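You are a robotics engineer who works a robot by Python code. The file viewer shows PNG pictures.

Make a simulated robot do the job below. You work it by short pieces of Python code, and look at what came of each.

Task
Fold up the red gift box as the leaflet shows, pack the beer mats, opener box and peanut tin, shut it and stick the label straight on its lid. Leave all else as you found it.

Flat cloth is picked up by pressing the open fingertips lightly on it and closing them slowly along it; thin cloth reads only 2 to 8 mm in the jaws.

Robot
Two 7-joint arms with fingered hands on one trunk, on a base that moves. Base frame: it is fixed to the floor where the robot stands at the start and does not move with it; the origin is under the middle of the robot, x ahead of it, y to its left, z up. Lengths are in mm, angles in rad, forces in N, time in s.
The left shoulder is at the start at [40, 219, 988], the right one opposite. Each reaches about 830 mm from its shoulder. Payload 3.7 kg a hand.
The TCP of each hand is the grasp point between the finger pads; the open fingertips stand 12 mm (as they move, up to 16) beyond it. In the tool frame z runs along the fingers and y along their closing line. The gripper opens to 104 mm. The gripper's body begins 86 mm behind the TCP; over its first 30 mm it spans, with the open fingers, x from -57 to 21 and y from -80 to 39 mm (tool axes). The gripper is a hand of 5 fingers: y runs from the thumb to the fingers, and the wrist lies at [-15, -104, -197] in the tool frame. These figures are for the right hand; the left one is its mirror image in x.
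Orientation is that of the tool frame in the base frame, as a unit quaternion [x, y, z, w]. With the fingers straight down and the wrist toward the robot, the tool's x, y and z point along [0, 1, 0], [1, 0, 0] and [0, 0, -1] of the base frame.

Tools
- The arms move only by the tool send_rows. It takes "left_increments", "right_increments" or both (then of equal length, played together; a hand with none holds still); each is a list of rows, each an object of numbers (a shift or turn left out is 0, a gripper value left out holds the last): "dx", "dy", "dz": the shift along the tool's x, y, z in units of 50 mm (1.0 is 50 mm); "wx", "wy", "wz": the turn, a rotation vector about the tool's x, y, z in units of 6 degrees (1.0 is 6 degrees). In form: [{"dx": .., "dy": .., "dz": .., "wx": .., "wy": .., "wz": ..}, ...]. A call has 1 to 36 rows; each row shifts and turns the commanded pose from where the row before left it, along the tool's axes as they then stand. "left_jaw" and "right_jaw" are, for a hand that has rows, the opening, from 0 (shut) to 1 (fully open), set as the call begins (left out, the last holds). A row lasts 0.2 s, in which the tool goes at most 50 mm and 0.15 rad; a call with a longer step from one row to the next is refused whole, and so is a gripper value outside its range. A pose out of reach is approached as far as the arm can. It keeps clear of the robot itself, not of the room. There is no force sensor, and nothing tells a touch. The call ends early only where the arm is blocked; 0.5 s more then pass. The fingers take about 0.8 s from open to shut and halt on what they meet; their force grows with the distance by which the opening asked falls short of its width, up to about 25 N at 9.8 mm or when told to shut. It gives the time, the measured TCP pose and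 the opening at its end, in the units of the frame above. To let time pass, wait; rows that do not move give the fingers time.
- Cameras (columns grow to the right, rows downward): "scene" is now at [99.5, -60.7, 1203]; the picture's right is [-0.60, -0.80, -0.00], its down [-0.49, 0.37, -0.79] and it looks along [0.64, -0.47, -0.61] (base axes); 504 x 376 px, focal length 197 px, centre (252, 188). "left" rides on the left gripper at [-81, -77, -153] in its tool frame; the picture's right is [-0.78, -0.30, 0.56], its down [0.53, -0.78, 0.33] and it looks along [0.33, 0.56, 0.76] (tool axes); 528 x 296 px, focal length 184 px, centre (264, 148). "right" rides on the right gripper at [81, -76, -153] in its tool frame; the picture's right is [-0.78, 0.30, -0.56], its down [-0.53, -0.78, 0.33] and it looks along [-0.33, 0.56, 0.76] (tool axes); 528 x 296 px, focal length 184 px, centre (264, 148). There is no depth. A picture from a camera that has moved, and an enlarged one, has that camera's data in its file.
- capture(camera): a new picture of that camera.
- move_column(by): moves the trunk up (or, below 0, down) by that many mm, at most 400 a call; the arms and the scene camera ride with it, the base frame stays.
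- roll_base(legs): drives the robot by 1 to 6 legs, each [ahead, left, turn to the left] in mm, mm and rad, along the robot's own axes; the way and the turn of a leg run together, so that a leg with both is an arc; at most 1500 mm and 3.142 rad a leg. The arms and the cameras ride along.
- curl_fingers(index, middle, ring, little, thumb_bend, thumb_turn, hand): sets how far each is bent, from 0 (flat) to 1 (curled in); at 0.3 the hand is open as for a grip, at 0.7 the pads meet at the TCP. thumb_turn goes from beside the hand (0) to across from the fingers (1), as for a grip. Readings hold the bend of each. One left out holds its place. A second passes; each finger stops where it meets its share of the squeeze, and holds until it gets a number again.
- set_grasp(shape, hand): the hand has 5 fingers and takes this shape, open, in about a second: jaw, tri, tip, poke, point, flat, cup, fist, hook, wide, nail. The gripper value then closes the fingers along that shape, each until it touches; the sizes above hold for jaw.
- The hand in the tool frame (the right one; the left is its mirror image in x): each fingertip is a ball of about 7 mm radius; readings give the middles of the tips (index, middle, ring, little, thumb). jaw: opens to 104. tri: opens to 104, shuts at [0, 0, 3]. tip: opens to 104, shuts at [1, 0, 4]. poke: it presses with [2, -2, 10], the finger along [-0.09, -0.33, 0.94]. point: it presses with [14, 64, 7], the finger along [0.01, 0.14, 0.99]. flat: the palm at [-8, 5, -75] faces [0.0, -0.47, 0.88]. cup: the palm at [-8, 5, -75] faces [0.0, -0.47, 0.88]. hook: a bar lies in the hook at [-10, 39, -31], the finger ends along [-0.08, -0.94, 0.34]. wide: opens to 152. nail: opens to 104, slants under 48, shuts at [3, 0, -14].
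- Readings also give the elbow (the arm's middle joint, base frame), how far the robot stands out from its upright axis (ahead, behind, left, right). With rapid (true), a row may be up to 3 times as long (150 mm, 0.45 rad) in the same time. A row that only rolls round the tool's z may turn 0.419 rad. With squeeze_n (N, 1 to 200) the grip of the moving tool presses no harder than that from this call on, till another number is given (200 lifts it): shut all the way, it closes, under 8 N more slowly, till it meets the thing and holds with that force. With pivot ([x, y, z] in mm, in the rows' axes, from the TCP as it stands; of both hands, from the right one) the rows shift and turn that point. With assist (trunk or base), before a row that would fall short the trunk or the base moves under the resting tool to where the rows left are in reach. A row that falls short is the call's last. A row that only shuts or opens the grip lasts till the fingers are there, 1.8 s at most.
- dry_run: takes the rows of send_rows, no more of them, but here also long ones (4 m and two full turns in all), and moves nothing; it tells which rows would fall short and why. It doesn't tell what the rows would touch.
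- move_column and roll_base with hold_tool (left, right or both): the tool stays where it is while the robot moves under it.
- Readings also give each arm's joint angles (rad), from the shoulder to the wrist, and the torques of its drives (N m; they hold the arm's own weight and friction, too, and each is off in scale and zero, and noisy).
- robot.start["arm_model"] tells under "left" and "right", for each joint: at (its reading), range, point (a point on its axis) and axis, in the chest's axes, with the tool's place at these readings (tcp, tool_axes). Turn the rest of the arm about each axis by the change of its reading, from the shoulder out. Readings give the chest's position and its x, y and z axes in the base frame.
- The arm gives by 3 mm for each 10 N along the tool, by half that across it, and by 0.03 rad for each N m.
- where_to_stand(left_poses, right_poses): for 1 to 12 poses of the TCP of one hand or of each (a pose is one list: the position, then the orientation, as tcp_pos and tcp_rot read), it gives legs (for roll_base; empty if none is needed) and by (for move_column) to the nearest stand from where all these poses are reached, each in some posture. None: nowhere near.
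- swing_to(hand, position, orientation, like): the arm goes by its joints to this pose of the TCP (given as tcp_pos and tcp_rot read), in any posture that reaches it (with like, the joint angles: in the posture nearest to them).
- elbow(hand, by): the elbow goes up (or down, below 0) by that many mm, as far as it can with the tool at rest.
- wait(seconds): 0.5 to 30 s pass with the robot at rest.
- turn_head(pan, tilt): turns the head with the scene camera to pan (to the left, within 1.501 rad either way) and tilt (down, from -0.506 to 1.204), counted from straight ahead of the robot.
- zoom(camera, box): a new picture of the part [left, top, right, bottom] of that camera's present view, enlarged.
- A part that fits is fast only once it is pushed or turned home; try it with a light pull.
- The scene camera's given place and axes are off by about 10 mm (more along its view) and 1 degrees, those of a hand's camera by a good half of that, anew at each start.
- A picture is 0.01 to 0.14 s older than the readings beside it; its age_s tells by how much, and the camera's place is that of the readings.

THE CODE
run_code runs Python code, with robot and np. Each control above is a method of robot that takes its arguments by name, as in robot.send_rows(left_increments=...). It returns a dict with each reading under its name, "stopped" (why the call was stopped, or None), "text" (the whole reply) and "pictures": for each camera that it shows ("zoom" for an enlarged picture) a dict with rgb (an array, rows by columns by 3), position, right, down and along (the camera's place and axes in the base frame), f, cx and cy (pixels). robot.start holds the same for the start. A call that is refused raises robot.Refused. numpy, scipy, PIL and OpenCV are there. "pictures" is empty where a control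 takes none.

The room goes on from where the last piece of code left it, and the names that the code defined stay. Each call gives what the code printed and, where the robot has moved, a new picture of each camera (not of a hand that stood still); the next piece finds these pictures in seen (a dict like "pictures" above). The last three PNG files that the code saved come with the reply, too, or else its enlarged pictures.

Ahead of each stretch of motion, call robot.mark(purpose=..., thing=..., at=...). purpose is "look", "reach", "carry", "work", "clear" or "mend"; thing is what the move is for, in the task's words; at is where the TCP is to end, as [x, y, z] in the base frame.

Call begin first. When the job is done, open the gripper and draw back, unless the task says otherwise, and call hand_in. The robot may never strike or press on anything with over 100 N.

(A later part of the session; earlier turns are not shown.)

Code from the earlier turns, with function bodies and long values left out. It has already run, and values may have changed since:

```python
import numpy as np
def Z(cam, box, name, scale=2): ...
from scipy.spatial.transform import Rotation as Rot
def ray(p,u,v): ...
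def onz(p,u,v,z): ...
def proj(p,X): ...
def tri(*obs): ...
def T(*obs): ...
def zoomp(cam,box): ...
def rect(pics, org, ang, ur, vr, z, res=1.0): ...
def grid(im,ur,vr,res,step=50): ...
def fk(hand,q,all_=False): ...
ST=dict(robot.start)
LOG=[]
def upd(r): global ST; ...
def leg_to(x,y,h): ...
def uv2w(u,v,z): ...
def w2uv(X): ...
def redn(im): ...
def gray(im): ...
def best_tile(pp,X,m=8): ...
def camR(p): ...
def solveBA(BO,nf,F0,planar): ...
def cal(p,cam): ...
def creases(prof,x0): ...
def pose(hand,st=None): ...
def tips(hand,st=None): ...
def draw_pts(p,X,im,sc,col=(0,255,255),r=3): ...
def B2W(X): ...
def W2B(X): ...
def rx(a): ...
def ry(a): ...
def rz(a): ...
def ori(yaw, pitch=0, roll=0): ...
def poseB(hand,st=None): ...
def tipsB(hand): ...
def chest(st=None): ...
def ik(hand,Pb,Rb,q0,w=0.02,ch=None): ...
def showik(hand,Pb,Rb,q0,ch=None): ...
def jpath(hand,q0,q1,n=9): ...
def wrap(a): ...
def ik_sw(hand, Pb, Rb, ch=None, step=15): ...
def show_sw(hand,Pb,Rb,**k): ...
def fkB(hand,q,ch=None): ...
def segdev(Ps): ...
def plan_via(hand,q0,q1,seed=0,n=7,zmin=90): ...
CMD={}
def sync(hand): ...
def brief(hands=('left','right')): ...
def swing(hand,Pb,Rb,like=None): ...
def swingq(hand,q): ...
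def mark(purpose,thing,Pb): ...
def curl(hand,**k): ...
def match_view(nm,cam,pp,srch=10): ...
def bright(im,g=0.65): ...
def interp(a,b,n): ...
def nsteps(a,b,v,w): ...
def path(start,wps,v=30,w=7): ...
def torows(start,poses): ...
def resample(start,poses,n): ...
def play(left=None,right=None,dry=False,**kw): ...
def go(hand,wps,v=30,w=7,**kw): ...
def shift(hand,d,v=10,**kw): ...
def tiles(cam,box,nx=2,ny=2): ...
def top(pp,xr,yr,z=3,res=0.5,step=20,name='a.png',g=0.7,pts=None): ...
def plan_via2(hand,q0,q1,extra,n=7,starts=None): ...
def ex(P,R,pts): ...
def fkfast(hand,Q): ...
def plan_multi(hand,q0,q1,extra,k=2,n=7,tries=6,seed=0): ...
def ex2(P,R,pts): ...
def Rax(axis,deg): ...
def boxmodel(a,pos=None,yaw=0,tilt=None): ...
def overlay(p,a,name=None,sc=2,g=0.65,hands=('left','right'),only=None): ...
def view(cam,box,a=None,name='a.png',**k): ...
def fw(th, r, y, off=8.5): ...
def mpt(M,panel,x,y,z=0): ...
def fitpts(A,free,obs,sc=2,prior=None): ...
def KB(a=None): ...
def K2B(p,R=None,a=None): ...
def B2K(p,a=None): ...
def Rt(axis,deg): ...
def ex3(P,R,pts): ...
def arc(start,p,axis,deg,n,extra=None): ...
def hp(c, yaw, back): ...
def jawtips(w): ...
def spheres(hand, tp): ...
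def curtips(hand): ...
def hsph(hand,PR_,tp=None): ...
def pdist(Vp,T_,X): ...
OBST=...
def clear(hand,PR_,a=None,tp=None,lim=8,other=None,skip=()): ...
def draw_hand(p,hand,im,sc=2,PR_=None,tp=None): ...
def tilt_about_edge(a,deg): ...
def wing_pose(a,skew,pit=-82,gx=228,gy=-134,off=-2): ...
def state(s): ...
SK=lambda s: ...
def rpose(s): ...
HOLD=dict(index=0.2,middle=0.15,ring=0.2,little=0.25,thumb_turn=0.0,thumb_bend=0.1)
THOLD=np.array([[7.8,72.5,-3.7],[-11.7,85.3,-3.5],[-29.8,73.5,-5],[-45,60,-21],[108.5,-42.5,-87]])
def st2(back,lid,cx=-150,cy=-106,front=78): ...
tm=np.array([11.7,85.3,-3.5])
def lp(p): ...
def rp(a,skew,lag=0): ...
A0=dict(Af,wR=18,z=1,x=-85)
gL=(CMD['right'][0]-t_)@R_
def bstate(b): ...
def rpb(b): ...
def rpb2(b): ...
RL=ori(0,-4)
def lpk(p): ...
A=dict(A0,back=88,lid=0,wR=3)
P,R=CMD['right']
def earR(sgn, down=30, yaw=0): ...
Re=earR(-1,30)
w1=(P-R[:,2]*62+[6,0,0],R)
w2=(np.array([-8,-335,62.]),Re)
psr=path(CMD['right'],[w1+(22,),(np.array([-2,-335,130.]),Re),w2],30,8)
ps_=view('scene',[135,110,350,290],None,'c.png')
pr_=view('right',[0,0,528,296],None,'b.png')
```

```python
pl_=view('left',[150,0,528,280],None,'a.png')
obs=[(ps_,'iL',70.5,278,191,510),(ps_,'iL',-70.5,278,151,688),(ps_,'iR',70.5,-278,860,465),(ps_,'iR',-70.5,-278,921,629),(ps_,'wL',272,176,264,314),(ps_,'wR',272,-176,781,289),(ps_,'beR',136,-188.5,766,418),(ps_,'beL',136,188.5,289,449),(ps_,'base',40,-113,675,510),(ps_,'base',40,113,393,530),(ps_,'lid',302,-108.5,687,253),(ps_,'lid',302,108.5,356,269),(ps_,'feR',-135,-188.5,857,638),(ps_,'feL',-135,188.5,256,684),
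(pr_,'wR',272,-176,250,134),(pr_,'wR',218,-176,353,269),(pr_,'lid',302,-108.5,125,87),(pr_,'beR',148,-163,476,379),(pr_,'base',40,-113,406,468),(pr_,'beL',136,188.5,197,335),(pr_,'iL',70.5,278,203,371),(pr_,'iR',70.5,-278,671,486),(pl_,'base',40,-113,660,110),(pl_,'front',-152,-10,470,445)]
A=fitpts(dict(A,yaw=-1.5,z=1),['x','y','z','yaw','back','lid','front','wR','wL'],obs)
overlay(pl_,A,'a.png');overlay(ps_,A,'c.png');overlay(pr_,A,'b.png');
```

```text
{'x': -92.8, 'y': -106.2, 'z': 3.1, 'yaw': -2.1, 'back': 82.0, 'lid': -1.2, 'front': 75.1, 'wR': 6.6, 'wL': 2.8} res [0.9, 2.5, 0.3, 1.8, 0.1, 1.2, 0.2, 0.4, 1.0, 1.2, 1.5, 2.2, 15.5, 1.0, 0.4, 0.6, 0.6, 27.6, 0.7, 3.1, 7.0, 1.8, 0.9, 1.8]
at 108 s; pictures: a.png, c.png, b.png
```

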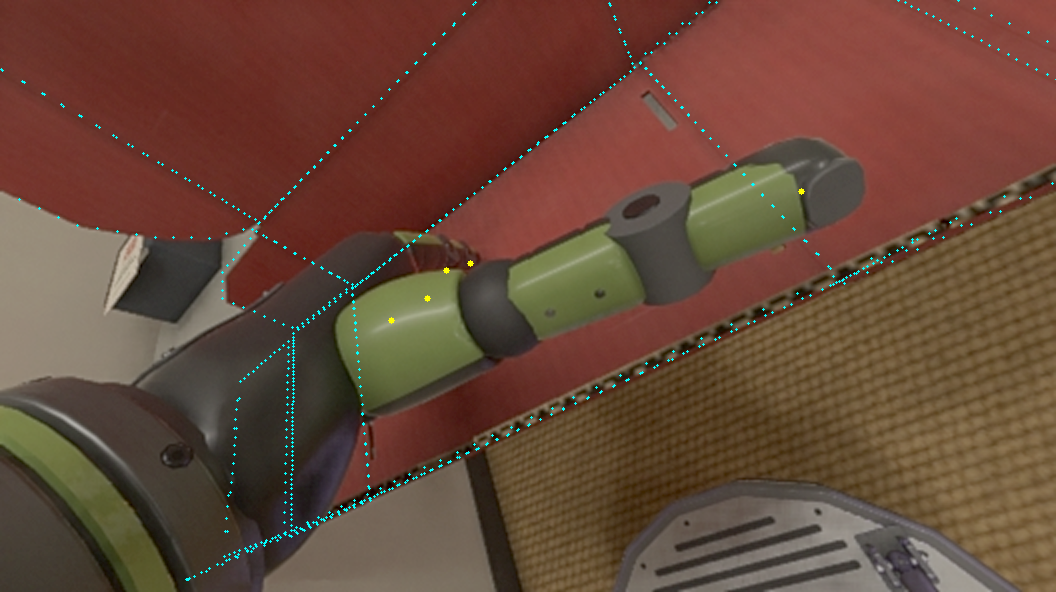

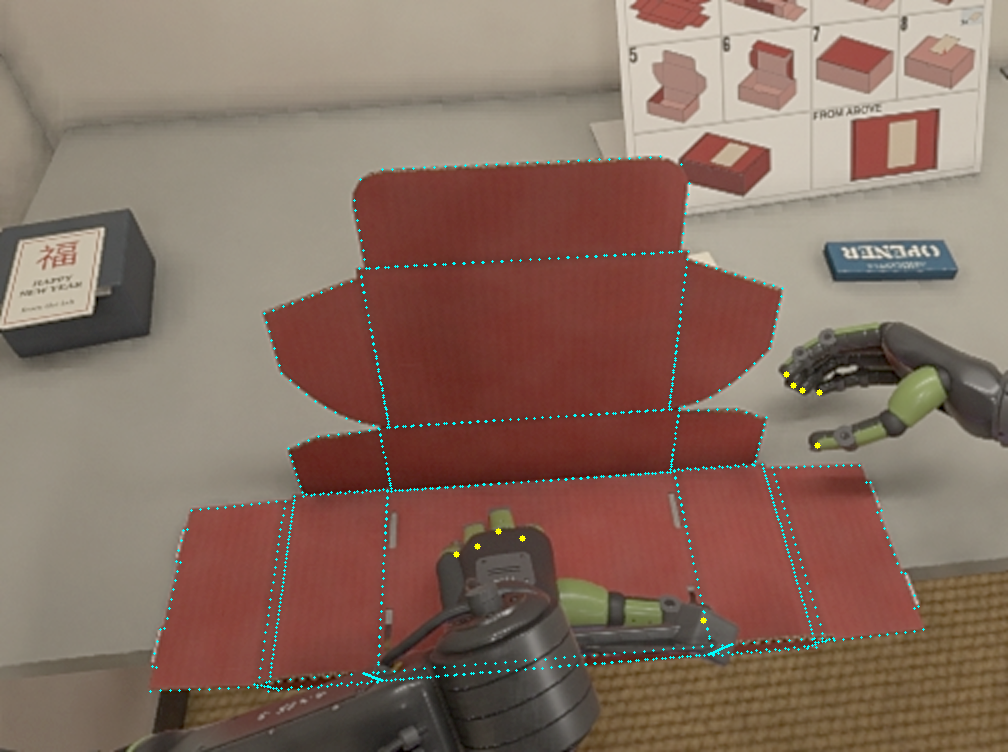

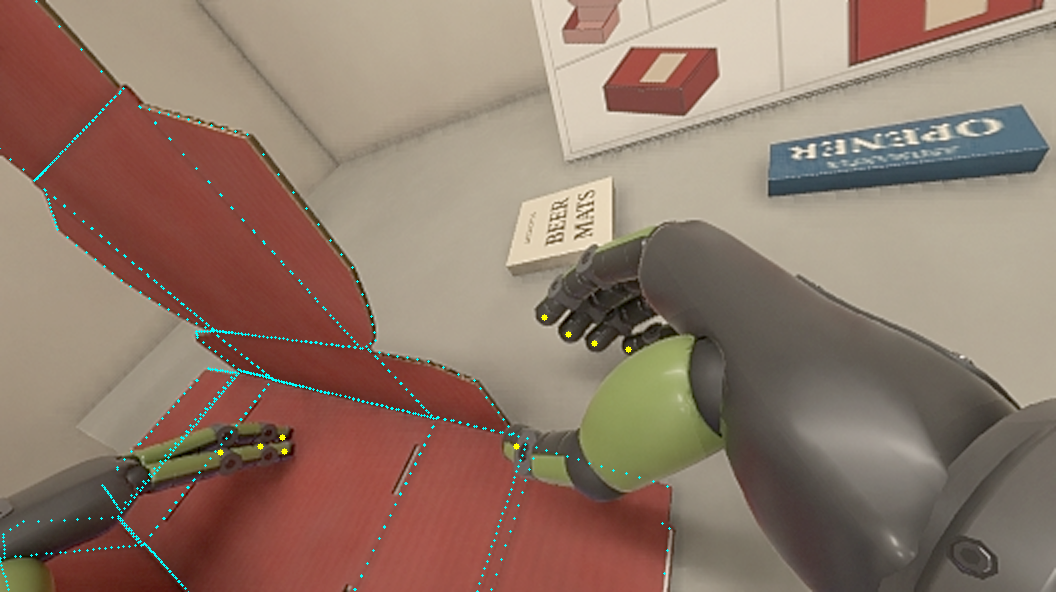

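```python
A.update(z=1.5,x=-92)
def ear_path(hand,A,ear,tp,R,angs,r=54,h=50):
    s=1 if ear[-1]=='L' else -1; bx=(76+h) if ear[0]=='b' else -(76+h); ti=0 if ear[0]=='b' else 4
    t=np.array(tp[ti],float)*([-1,1,1] if hand=='left' else 1); out=[]
    for an in angs:
        a=dict(A); a[ear]=an; out.append((mpt(boxmodel(a),ear,bx,s*(116.5+r),-8.5)-R@t,R,a))
    return out
tp=jawtips(31); print(tp)
Re=earR(-1,30,A['yaw']); oth=hsph('left',poseB('left'))[0]
eb=ear_path('right',A,'beR',tp,Re,np.arange(-8,131,15.3))
for P,R,a in eb: print(round(a['beR']),P,clear('right',(P,R),a,tp,lim=4,other=oth))
ef=ear_path('right',dict(A,beR=80),'feR',tp,Re,np.arange(-8,131,15.3),h=48)
for P,R,a in ef: print(round(a['feR']),P,clear('right',(P,R),a,tp,lim=4,other=oth))
```

```text
[[  6.   22.5   6.2]
 [-11.   22.5   6.5]
 [-27.3  23.5   2.5]
 [-42.3  24.  -11.6]
 [  0.  -23.5   5.2]]
-8 [ -22.3 -286.    48.2] {'beR:ring_tip': 2, 'beR:index_tip': 0, 'beR:middle_tip': 1}
7 [ -36.6 -287.9   50.2] {'beR:index_tip': 0, 'beR:middle_tip': 3}
23 [ -50.9 -285.8   52.2] {'beR:index_tip': 0}
38 [ -64.1 -280.1   54.1] {'beR:index_tip': 0}
53 [ -75.3 -271.    55.7] {'beR:index_tip': 0}
68 [ -83.8 -259.2   57. ] {'beR:index_tip': 0}
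84 [ -88.9 -245.6   57.8] {'beR:index_tip': 0}
99 [ -90.2 -231.1   58. ] {'beR:index_tip': 0}
114 [ -87.8 -216.7   57.8] {'beR:index': 3, 'beR:index_tip': 0}
130 [ -81.6 -203.6   57. ] {'beR:index': 0, 'beR:index_tip': 0}
-8 [-178.5 -276.4   47.9] {'feR:thumb_tip': -1, 'feR:thumb': 0}
7 [-164.8 -279.3   51.6] {'feR:thumb_tip': 0, 'feR:thumb': 3}
23 [-150.7 -278.3   55.3] {'feR:thumb_tip': 0}
38 [-137.4 -273.5   58.8] {'feR:thumb_tip': 0}
53 [-125.8 -265.2   61.8] {'feR:thumb_tip': 0}
68 [-116.7 -254.1   64.1] {'feR:thumb_tip': 0}
84 [-110.8 -240.9   65.6] {'feR:thumb_tip': 0, 'beR:index': -3, 'beR:index_tip': -3, 'beR:middle_tip': -2}
99 [-108.4 -226.5   66. ] {'feR:thumb_tip': 0, 'beR:index': -6, 'beR:middle': -9, 'beR:ring_tip': -5, 'beR:ring': 3, 'beR:middle_tip': 0}
114 [-109.8 -212.1   65.5] {'feR:thumb_tip': -1, 'beR:index': -3, 'beR:middle': -6, 'beR:ring_tip': 2, 'beR:little_tip': 0, 'beR:ring': -8}
130 [-114.8 -198.5   64.1] {'feR:thumb_tip': 0, 'feR:thumb': 4, 'beR:middle': -10, 'beR:little': -6, 'beR:little_tip': -2, 'beR:ring': -7, 'OTHER:thumb': 26}
at 108 s; pictures: none, as the robot has not moved
```

```python
def touch(hand,P,R,a,panel,tp,gap=0):
    Vp,T_=boxmodel(a)[panel]; n=T_[0][:,2]; P=P-n*25
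    for _ in range(12):
        S,N=hsph(hand,(P,R),tp); d=(pdist(Vp,T_,S[:,:3])-S[:,3]).min()-gap
        P=P+n*d*0.95
    return P
eb=ear_path('right',A,'beR',tp,Re,np.linspace(-8,131,11))
pre=(eb[0][0]+[0,-32,6],Re)
psr=path(CMD['right'],[pre+(20,)]+[(P,R,16) for P,R,a in eb])
mark("work","red gift box (fold in the right back ear)",psr[-1][0])
play(right=psr,right_jaw=0.3,squeeze_n=200); brief(); A['beR']=131
ps_=view('scene',[185,170,350,290],A,'c.png'); pr_=view('right',[100,60,428,296],A,'b.png'); pl_=view('left',[150,0,528,280],A,'a.png')
```

```text
left tcp [-146.   -92.     6.7] dev [ 3.1 -1.2  6.2] 2.4deg elbow [-289.2  201.7  124.5] w 159.9 bend [0.2, 0.14, 0.2, 0.24, 0.09, 0.0]
   q [0.44, 0.21, -1.29, 2.02, -0.12, -1.8, 1.31] tq [2.85, -1.25, 1.79, 2.61, 1.53, -0.58, 0.2]
   tips [[-72.2, -97.3, 9.5], [-60.9, -79.2, 7.4], [-73.1, -60.9, 9.3], [-86.5, -45.4, 27.0], [-182.4, -200.8, 95.5]]
right tcp [ -80.3 -203.3   58.2] dev [ 0.6 -0.8  1.3] 0.4deg elbow [-480.  -417.8  125.2] w 32.5 bend [0.58, 0.58, 0.58, 0.58, 0.57, 1.0]
   q [-0.24, 0.45, -0.01, 1.97, 1.28, -0.83, 0.29] tq [4.28, 4.82, 2.6, 5.64, 0.61, 0.59, -0.09]
   tips [[-57.3, -198.1, 61.6], [-56.9, -206.5, 46.7], [-58.5, -217.6, 34.6], [-56.8, -235.2, 27.5], [-103.2, -200.6, 57.1]]
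at 113 s; pictures: scene, right, c.png, b.png, a.png
```

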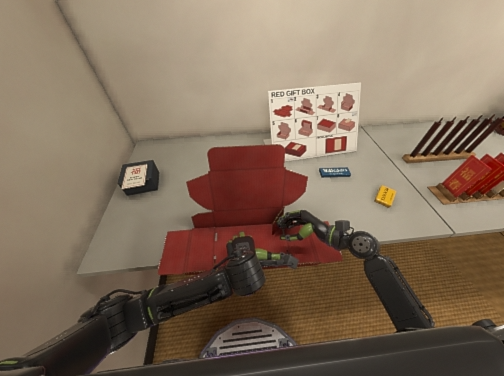

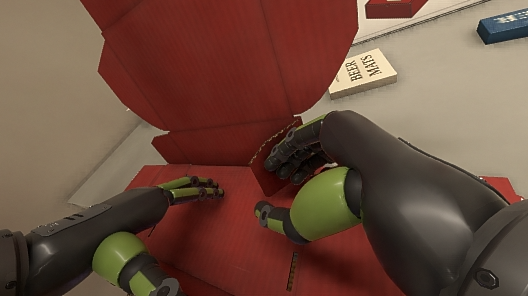

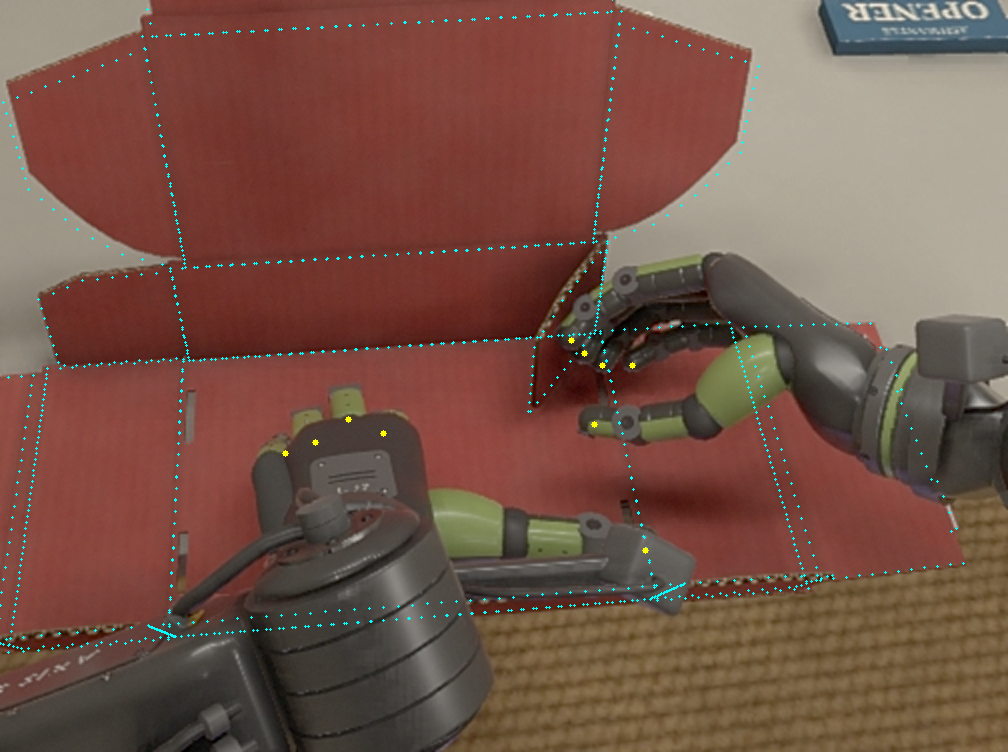

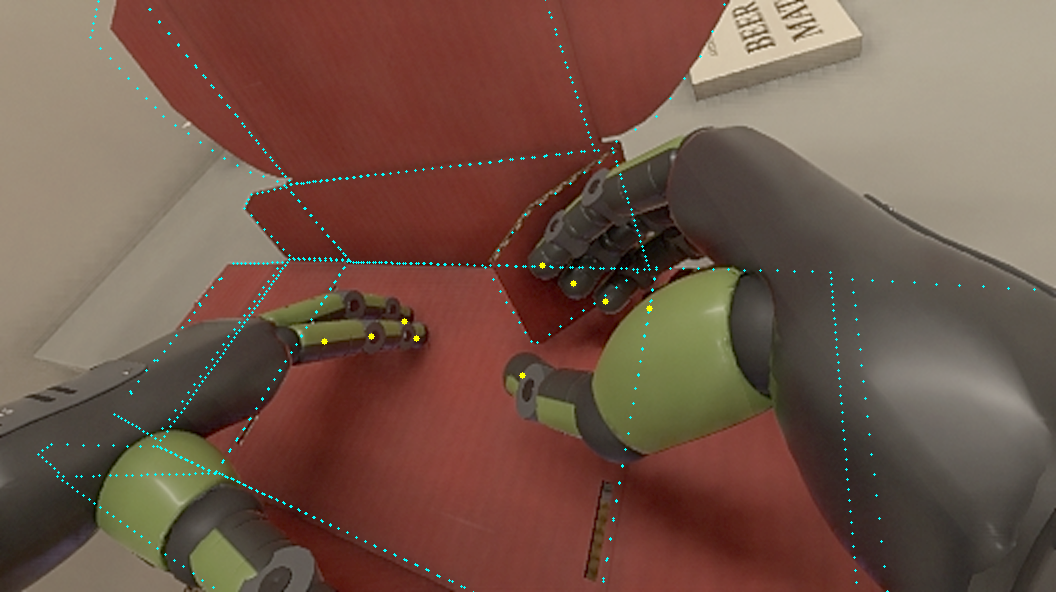

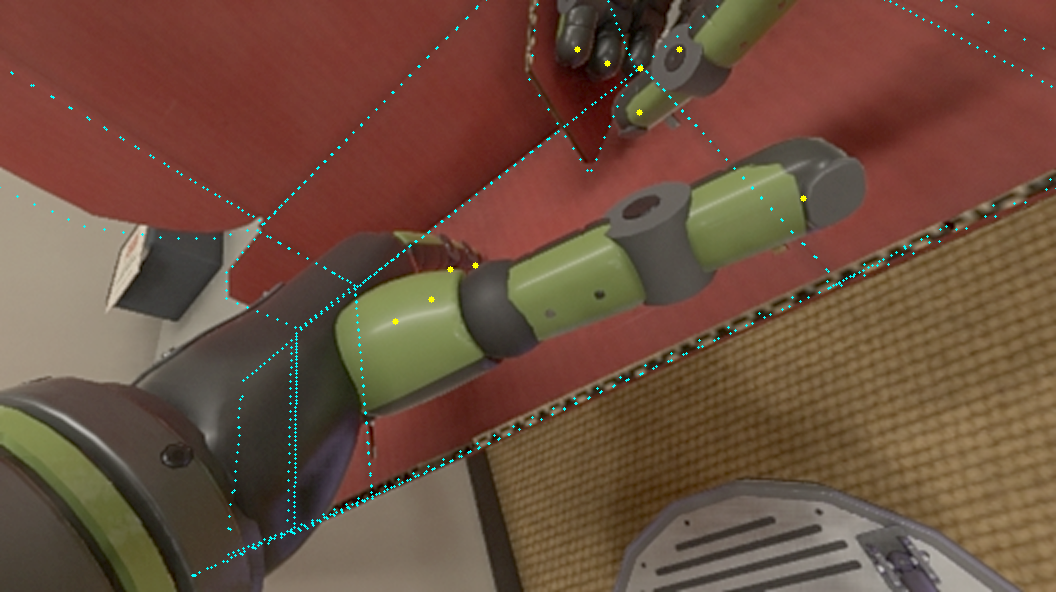

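```python
tp0=jawtips(0); Af=dict(A,beR=82); oth=hsph('left',poseB('left'))[0]
ef=[]
for an in np.linspace(-8,131,11):
    a=dict(Af,feR=an); M=boxmodel(a); t=tp0[0] if an<95 else tp0[0]*(1-(an-95)/36*0.6)+tp0[4]*((an-95)/36*0.6)
    P=mpt(M,'feR',-124,-170,-8.5)-Re@t; ef.append((touch('right',P,Re,a,'feR',tp0),Re,a))
for P,R,a in ef: print(round(a['feR']),P,clear('right',(P,R),a,tp0,lim=3,other=oth))
P,R=CMD['right']; s0=ef[0][0]
wps=[(P+[-10,-50,0],Re,22),(np.array([-135,-325,56.]),Re,30),(np.array([s0[0]-2,-322,50.]),Re,30)]
ps1=path(CMD['right'],wps)
for p in ps1+interp(ps1[-1],(s0,Re),3): print(p[0],clear('right',p,Af,jawtips(15),lim=3))
```

```text
-8 [-242.  -270.7   33.3] {'feR:index': 0, 'feR:middle': 3}
6 [-224.4 -281.5   38.1] {'feR:index': 0}
20 [-199.4 -284.3   44.7] {'feR:index': 0}
34 [-180.7 -281.3   49.7] {'feR:index': 0}
48 [-163.6 -272.2   54.1] {'feR:index': 0}
62 [-152.1 -261.1   57.1] {'feR:index': 0, 'feR:index_tip': 1}
75 [-144.7 -249.    59. ] {'feR:index': 2, 'feR:index_tip': 0}
89 [-140.6 -236.6   59.9] {'feR:index_tip': 0}
103 [-137.3 -223.4   60.7] {'feR:thumb_tip': 0, 'feR:index_tip': 0}
117 [-134.7 -212.    61.5] {'feR:thumb_tip': 0, 'OTHER:thumb': 27}
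131 [-135.2 -199.2   61.4] {'feR:thumb_tip': 0, 'feR:thumb': 2, 'beR:ring': 3, 'OTHER:thumb': 19}
[ -84.3 -219.2   56.9] {'beR:index': -7, 'beR:middle': -7, 'beR:ring_tip': -7, 'beR:ring': 0, 'beR:middle_tip': 2}
[ -87.6 -235.9   56.9] {'beR:index': -4, 'beR:index_tip': -5, 'beR:middle_tip': -3}
[ -90.9 -252.5   56.9] {}
[-105.6 -276.7   56.6] {}
[-120.3 -300.8   56.3] {}
[-135. -325.   56.] {}
[-162.3 -324.2   54.5] {}
[-189.5 -323.5   53. ] {}
[-216.8 -322.8   51.5] {}
[-244. -322.   50.] {}
[-243.4 -304.9   44.4] {}
[-242.7 -287.8   38.8] {}
[-242.  -270.7   33.3] {}
at 113 s; pictures: none, as the robot has not moved
```

```python
ef2=[(touch('right',np.array([P[0],P[1],max(P[2],50)]),R,a,'feR',tp0),R,a) for P,R,a in ef]
ef2=[(np.array([P[0],P[1],max(P[2],44)]),R,a) for P,R,a in ef2]
mark("reach","red gift box (right front ear)",ef2[0][0])
play(right=ps1[:3])
psr=ps1[3:]+path(ps1[-1],[(P,R,18) for P,R,a in ef2])
mark("work","red gift box (fold in the right front ear)",psr[-1][0])
play(right=psr,right_jaw=0.0,squeeze_n=10); brief(); A.update(beR=82,feR=131)
ps_=view('scene',[185,170,350,290],A,'c.png'); pr_=view('right',[100,60,428,296],A,'b.png'); pl_=view('left',[150,0,528,280],A,'a.png')
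```

```text
left tcp [-145.9  -91.9    6.8] dev [ 3.2 -1.2  6.3] 2.3deg elbow [-289.2  201.7  124.5] w 159.5 bend [0.19, 0.15, 0.2, 0.24, 0.08, 0.01]
   q [0.44, 0.21, -1.29, 2.02, -0.12, -1.8, 1.3] tq [2.83, -0.99, 1.85, 2.5, 1.67, -0.73, 0.23]
   tips [[-73.0, -97.3, 7.6], [-61.3, -77.6, 7.1], [-72.9, -61.2, 9.2], [-86.1, -45.6, 27.0], [-182.5, -200.8, 95.5]]
right tcp [-134.3 -200.3   61.5] dev [ 0.9 -1.   0.1] 0.1deg elbow [-535.6 -409.7  137.8] w 0.1 bend [0.7, 0.71, 0.71, 0.71, 0.7, 1.0]
   q [-0.43, 0.41, 0.07, 2.12, 1.28, -0.83, 0.25] tq [1.21, 3.46, 1.87, 5.57, 0.73, 0.42, -0.1]
   tips [[-129.7, -193.8, 64.6], [-131.8, -202.6, 50.0], [-131.2, -214.0, 37.6], [-128.9, -231.9, 31.2], [-137.8, -198.4, 61.2]]
at 121 s; pictures: scene, right, c.png, b.png, a.png
```

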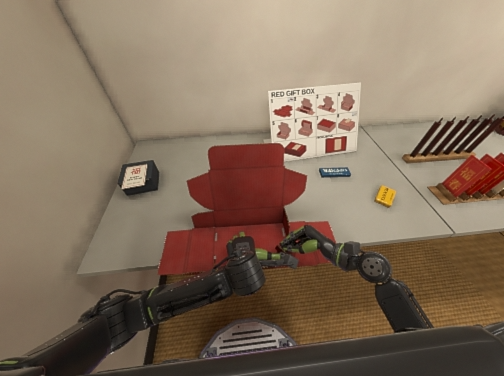

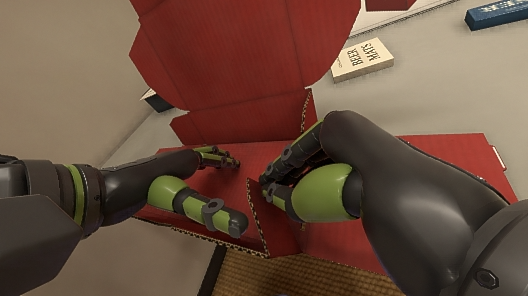

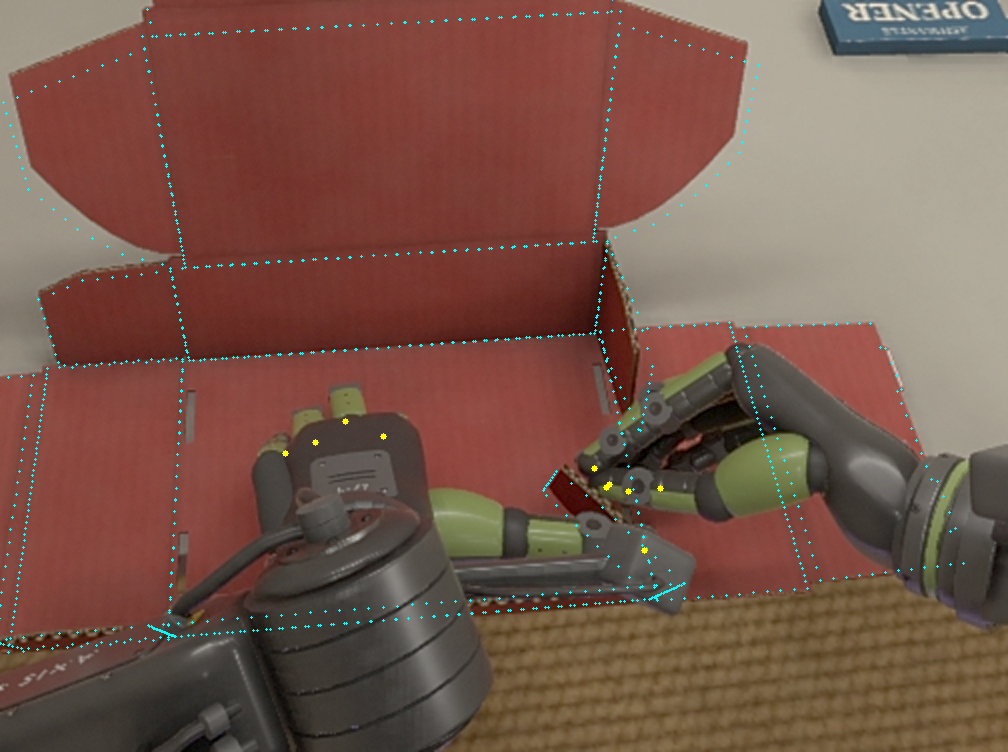

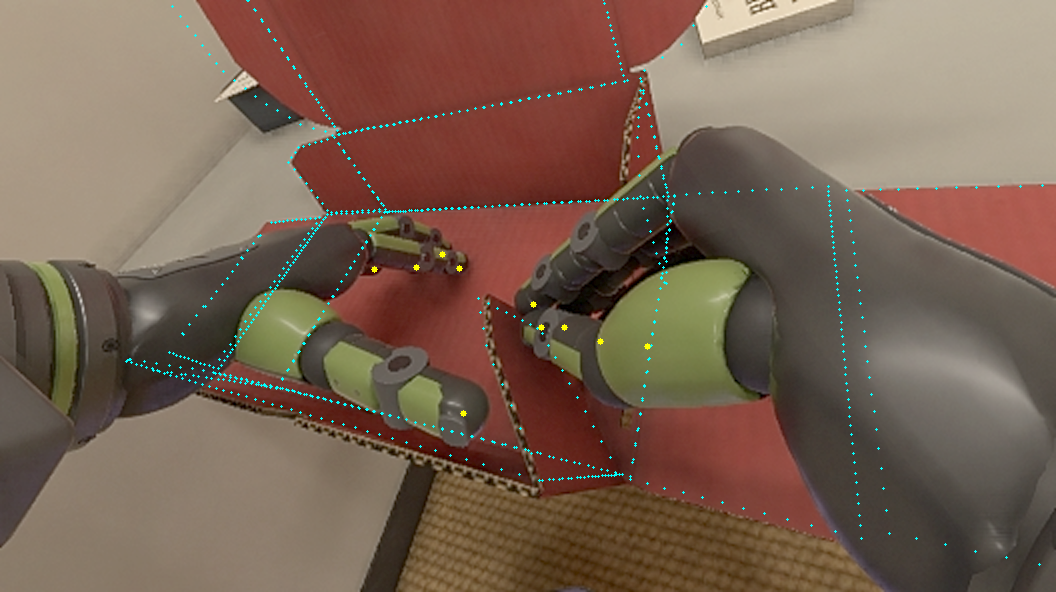

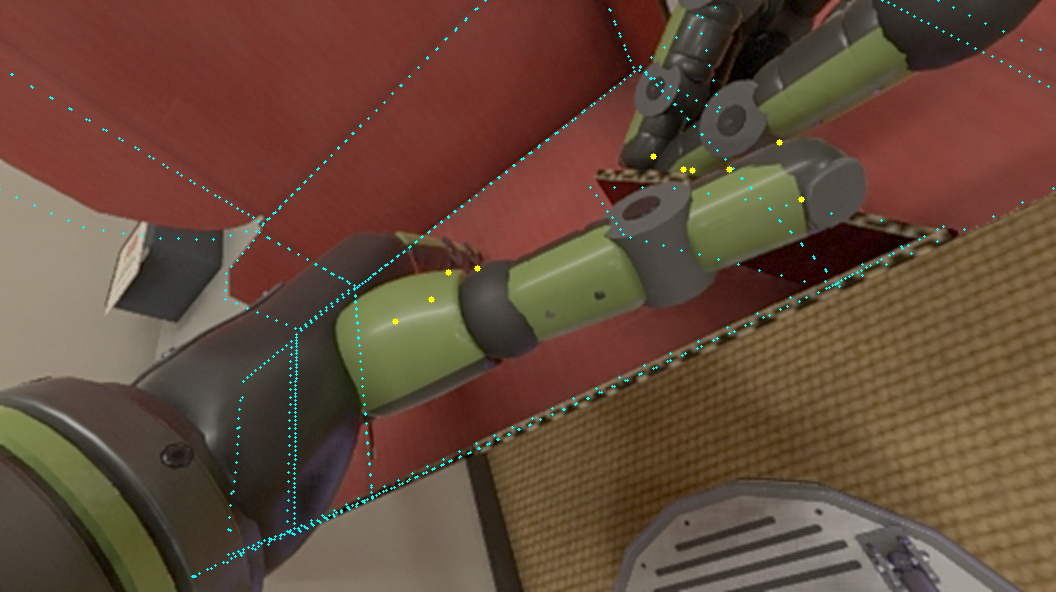

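```python
A.update(back=79,feR=79,beR=80,front=74)
tmR=np.array([-11.7,85.3,-3.5]); RH=ori(35,-7)
def rhold(p,R=None):
    P,R=K2B(p,RH if R is None else R,A); return (P-R@tmR,R)
print('hold',clear('right',rhold([12,-25,10]),A,THOLD,lim=14,skip=('base',)))
ReL=earR(1,30,A['yaw'])
P,R=CMD['right']; Pl,Rl=CMD['left']
wr=[(P+[-3,-62,2],R,22),(np.array([-175,-285,135.]),K2B([0,0,0],RH)[1])]
psr=path(CMD['right'],wr,25,8)
wl=[(Pl+[-5,0,45],Rl,22),(Pl+[-5,10,115],Rl),(np.array([-60,105,135.]),ReL)]
psl=path(CMD['left'],wl,35,8); print(len(psr),len(psl))
n=max(len(psr),len(psl)); psr=resample(CMD['right'],psr,n); psl=resample(CMD['left'],psl,n)
for a_,b_ in zip(psl,psr): print(a_[0],clear('left',a_,A,lim=5,other=hsph('right',b_)[0]),b_[0],clear('right',b_,A,lim=5))
play(left=psl,right=psr,dry=True); showik('left',*psl[-1],ST['left_joint angles'])
```

```text
hold {'front:thumb': 14, 'table:middle': 13, 'table:ring_tip': 6, 'table:index_tip': 5, 'table:middle_tip': 3}
12 14
[-150.8  -90.7   15.5] {'base:ring_tip': 3, 'base:index_tip': 2, 'base:middle_tip': 1} [-136. -217.   62.] {'feR:index': 4, 'feR:middle': -5, 'feR:ring_tip': -8, 'feR:ring': -6, 'feR:middle_tip': 3, 'feR:thumb': -9}
[-152.5  -90.7   30.5] {} [-136.9 -234.7   62.5] {'feR:index': -9, 'feR:middle': -1, 'feR:thumb_tip': -6, 'feR:index_tip': -5, 'feR:middle_tip': -3, 'feR:thumb': 1}
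[-154.1  -90.7   45.5] {} [-137.8 -252.4   63.1] {}
[-154.1  -87.4   68.8] {} [-139.9 -262.4   66.8] {}
[-154.1  -84.1   92.1] {} [-143.4 -264.6   73.6] {}
[-154.1  -80.7  115.5] {} [-146.9 -266.9   80.5] {}
[-142.4  -57.5  117.9] {} [-150.5 -269.2   87.3] {}
[-130.6  -34.3  120.3] {} [-154.  -271.4   94.1] {}
[-118.8  -11.1  122.8] {} [-157.5 -273.7  100.9] {}
[-107.1   12.1  125.2] {} [-161.  -276.   107.7] {}
[-95.3  35.3 127.7] {} [-164.5 -278.2  114.5] {}
[-83.5  58.6 130.1] {} [-168.  -280.5  121.4] {}
[-71.8  81.8 132.6] {} [-171.5 -282.7  128.2] {}
[-60. 105. 135.] {} [-175. -285.  135.] {}
right hand would fall short: row 14 (row 14: joint 4 at its end (1 is at the shoulder); short by 9.0 mm and 0.105 rad; the last pose is in reach with the trunk moved by -200.0 mm; with assist the robot looks for a place from which the rows are in reach)
left fingertips at the last pose, as now bent (base frame): [[646.0, -106.0, 924.0], [661.0, -103.0, 907.0], [654.0, -89.0, 892.0], [651.0, -63.0, 887.0], [547.0, -43.0, 1052.0]]
right fingertips at the last pose, as now bent (base frame): [[343.0, -403.0, 911.0], [345.0, -420.0, 911.0], [350.0, -435.0, 915.0], [358.0, -449.0, 926.0], [337.0, -411.0, 914.0]]
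left [-0.04, 0.26, 0.29, 2.03, 1.24, -1.34, 0.33] err 0.0 0.0 elbow [-422.9  242.8  102.8] wrist [-157.8  287.   220.8]
at 123 s; pictures: scene
```

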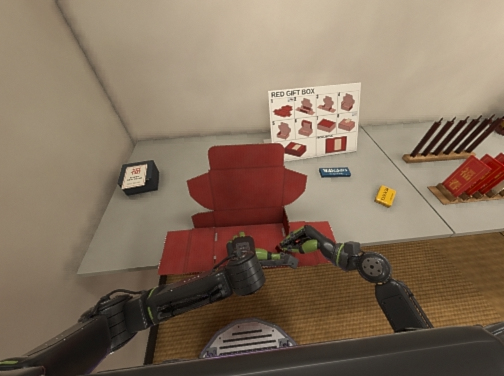

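```python
wr=[(P+[-3,-62,2],R,22),(np.array([-125,-255,115.]),K2B([0,0,0],RH)[1])]
psr=path(CMD['right'],wr,25,8); psr=resample(CMD['right'],psr,12); psl=path(CMD['left'],wl,35,8)
for b_ in psr[2:]: print(b_[0],clear('right',b_,A,lim=5))
play(left=psl,right=psr,dry=True)
mark("reach","red gift box (change hands for the left ears)",psl[-1][0])
play(left=psl,right=psr)
curl('right',**HOLD); upd(robot.set_grasp(shape='jaw',hand='left')); brief()
ps_=view('scene',[135,150,350,310],A,'c.png'); pr_=view('right',[0,0,528,296],A,'b.png'); pl_=view('left',[0,0,528,296],A,'a.png')
```

```text
[-138.2 -261.2   63.4] {}
[-136.7 -260.6   69.1] {}
[-135.3 -259.9   74.9] {}
[-133.8 -259.2   80.6] {}
[-132.3 -258.5   86.3] {}
[-130.9 -257.8   92.1] {}
[-129.4 -257.1   97.8] {}
[-127.9 -256.4  103.5] {}
[-126.5 -255.7  109.3] {}
[-125. -255.  115.] {}
every row is in reach
left fingertips at the last pose, as now bent (base frame): [[648.0, -106.0, 924.0], [661.0, -103.0, 907.0], [654.0, -89.0, 892.0], [651.0, -63.0, 887.0], [547.0, -43.0, 1052.0]]
right fingertips at the last pose, as now bent (base frame): [[400.0, -391.0, 891.0], [402.0, -408.0, 891.0], [407.0, -423.0, 895.0], [415.0, -437.0, 906.0], [394.0, -399.0, 894.0]]
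STOPPED: stopped in row 12 (left hand): the arm was blocked; the commanded pose is now the measured one
time: 128.9
left_tcp_pos: [498.4, -158.0, 903.5]
left_tcp_rot: [0.79, 0.56, -0.217, 0.122]
left_width: 159.8
left_shape: fingers
left_bend: [0.19, 0.15, 0.2, 0.24, 0.07, 0.01]
left_fingertips: [[-7.7, 72.7, -3.0], [10.6, 84.4, -3.8], [28.4, 73.9, -4.6], [44.4, 60.6, -21.9], [-107.4, -42.7, -87.7]]
left_joint angles: [1.306, 0.96, -1.796, 2.421, 0.436, -1.007, 1.955]
left_joint torques: [9.5, 5.03, 5.52, 3.32, -0.86, 0.44, 0.13]
left_elbow: [511.1, 260.0, 1136.3]
right_tcp_pos: [394.0, -399.7, 873.3]
right_tcp_rot: [0.687, 0.699, 0.139, -0.139]
right_width: 0.1
right_shape: jaw
right_bend: [0.7
left tcp [-109.7    3.8  123.7] dev [ -49.7 -101.2  -11.3] 31.2deg elbow [-235.9  404.4  353.7] w 95.2 bend [0.3, 0.3, 0.29, 0.31, 0.36, 0.93]
   q [1.31, 0.96, -1.79, 2.42, 0.44, -1.0, 1.95] tq [9.88, 5.58, 5.22, 3.28, -0.89, 0.35, 0.14]
   tips [[-51.4, -3.2, 121.6], [-50.0, 10.9, 112.8], [-48.3, 26.4, 107.4], [-52.5, 51.0, 116.2], [-169.3, -1.8, 129.3]]
right tcp [-130.8 -258.1   94.3] dev [ -5.8  -3.1 -20.7] 27.6deg elbow [-445.1 -510.7  187.7] w 85.7 bend [0.54, 0.31, 0.33, 0.34, 0.21, 0.7]
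   q [-0.14, 0.8, -0.04, 2.3, 1.04, -1.19, 0.33] tq [4.52, 7.11, 4.05, 4.15, 0.25, 0.76, -0.01]
   tips [[-113.7, -243.5, 87.9], [-76.8, -244.2, 80.9], [-72.2, -261.6, 80.6], [-63.6, -282.3, 93.3], [-209.4, -250.8, 119.3]]
at 133 s; pictures: scene, right, left, c.png, b.png, a.png
```

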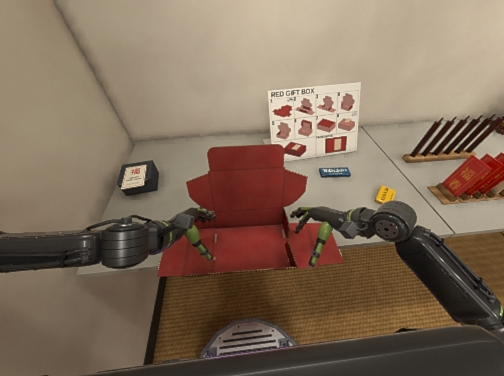

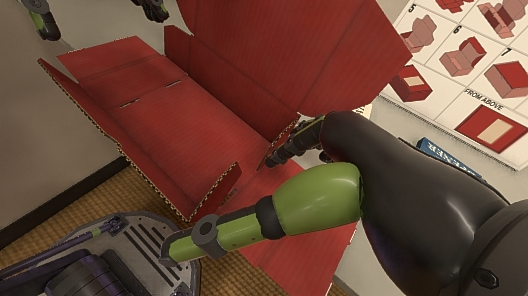

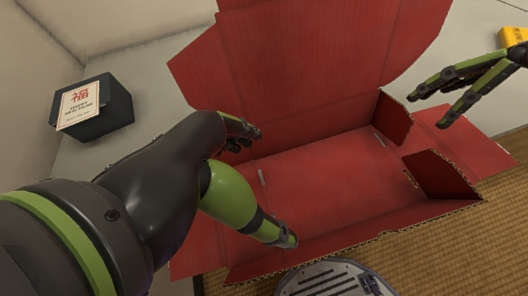

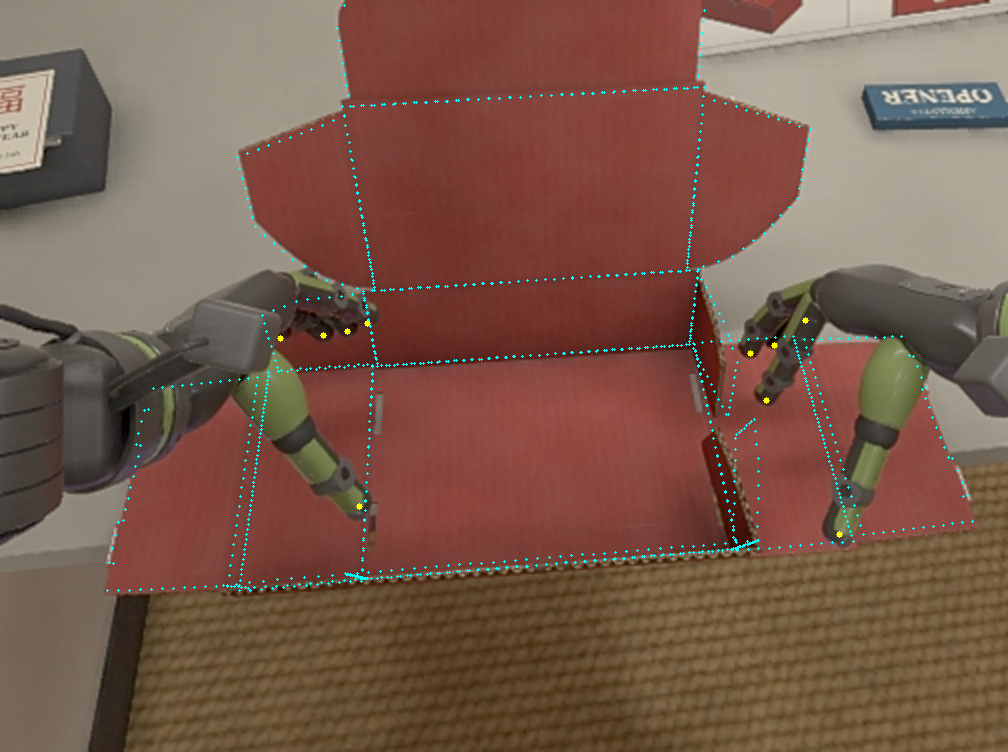

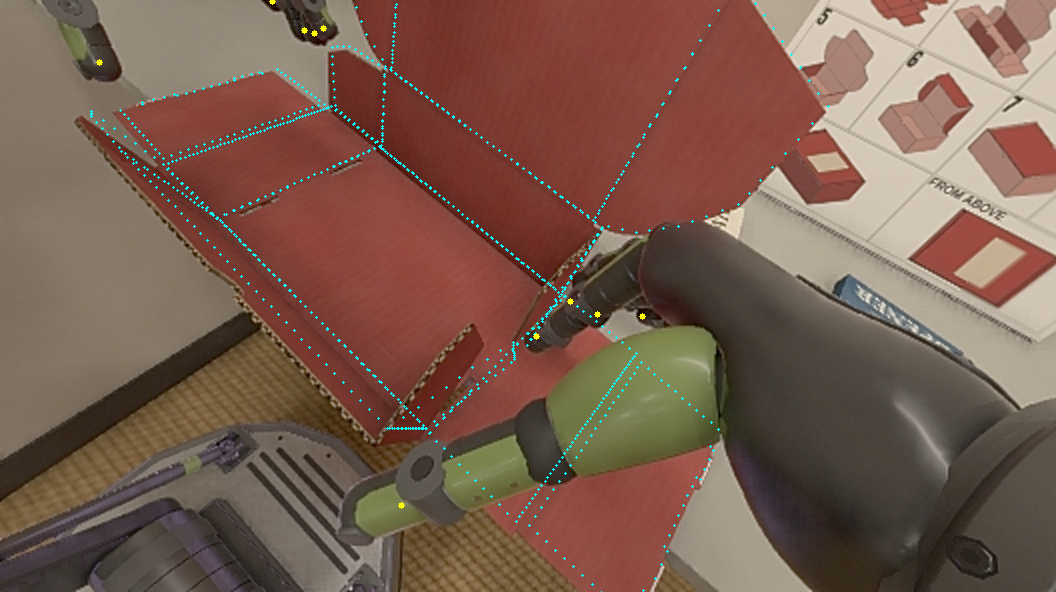

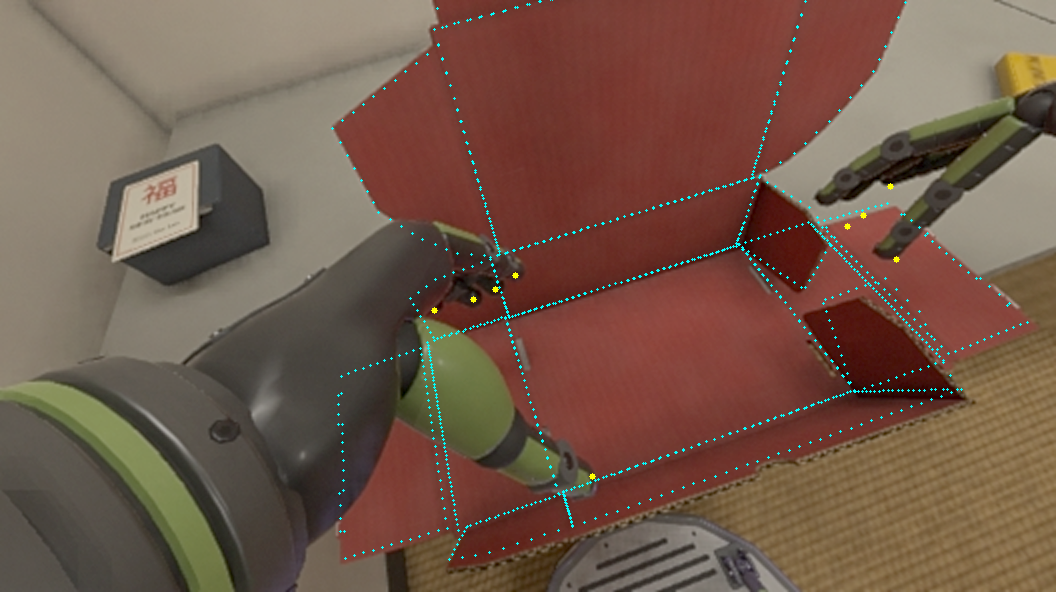

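```python
print(LOG[-3]['stopped'],W2B(LOG[-3]['left_elbow']))
p=cal(seen['scene'],'scene')
for uv in ((144,362),(152,320),(160,280)): print('baseboard',W2B(onz(p,*uv,90)),W2B(onz(p,uv[0]+8,uv[1],0)))
sync('left'); sync('right')
x,y,h=ST['robot x, y, heading']; tgt=B2W(W2B([x,y,780])+[-40,-80,0])
mark("mend","left elbow (clear of the wall)",CMD['left'][0]+[-40,-80,0])
upd(robot.roll_base(legs=[leg_to(tgt[0],tgt[1],h)]))
upd(robot.elbow(hand='left',by=-230)); sync('left'); sync('right'); brief(); print(W2B(chest()[0]),ST['robot x, y, heading'])
```

```text
stopped in row 12 (left hand): the arm was blocked; the commanded pose is now the measured one [-236.   402.8  356.3]
baseboard [-312.8  451.6 -690. ] [-313.7  446.4 -780. ]
baseboard [-138.2  450.3 -690. ] [-127.5  440.1 -780. ]
baseboard [  71.   446.4 -690. ] [  95.5  430.  -780. ]
left tcp [-150.1  -74.3  124.7] dev [0. 0. 0.] 0.0deg elbow [-407.8  203.5  126. ] w 95.4 bend [0.31, 0.3, 0.3, 0.31, 0.34, 0.97]
   q [0.14, 0.46, -0.44, 2.42, 0.46, -1.51, 0.97] tq [6.43, 2.88, 3.09, 5.33, -0.5, 1.04, 0.23]
   tips [[-91.8, -81.2, 122.4], [-90.5, -67.0, 113.7], [-90.4, -51.6, 107.9], [-92.8, -28.4, 117.2], [-209.3, -74.6, 127.4]]
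right tcp [-171.4 -337.5   94.6] dev [0. 0. 0.] 0.0deg elbow [-485.3 -593.9  187.8] w 143.6 bend [0.34, 0.15, 0.2, 0.24, 0.1, 0.17]
   q [-0.14, 0.8, -0.04, 2.3, 1.04, -1.19, 0.33] tq [4.43, 7.39, 4.05, 4.07, 0.25, 0.8, -0.03]
   tips [[-125.1, -312.1, 92.9], [-88.7, -319.2, 93.3], [-93.1, -339.1, 88.3], [-97.6, -362.7, 97.2], [-245.2, -292.0, 196.0]]
[-509.6 -144.6  408.2] [72.1, -166.1, -0.347]
at 138 s; pictures: scene, right, left
```

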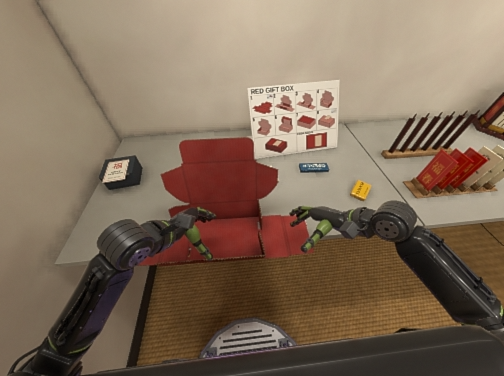

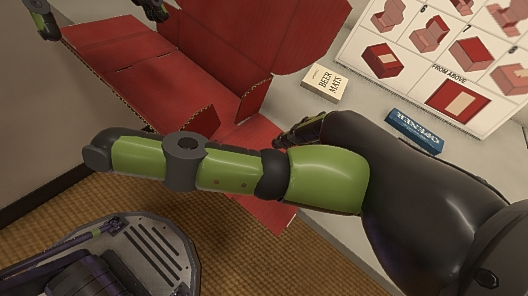

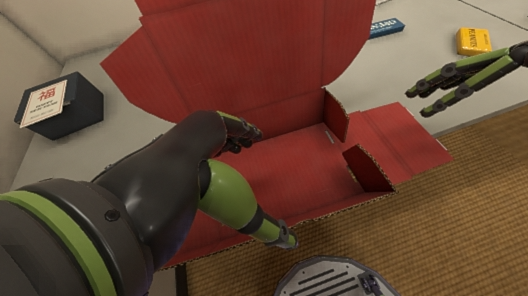

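```python
OBST['wall']=((-2000,450,-800),(600,600,2000))
A.update(front=69,feR=93)
ps_=view('scene',[120,130,320,280],A,'c.png'); pr_=view('right',[20,0,400,250],A,'b.png'); pl_=view('left',[90,0,480,290],A,'a.png')
```

```text
at 141 s; pictures: c.png, b.png, a.png
```

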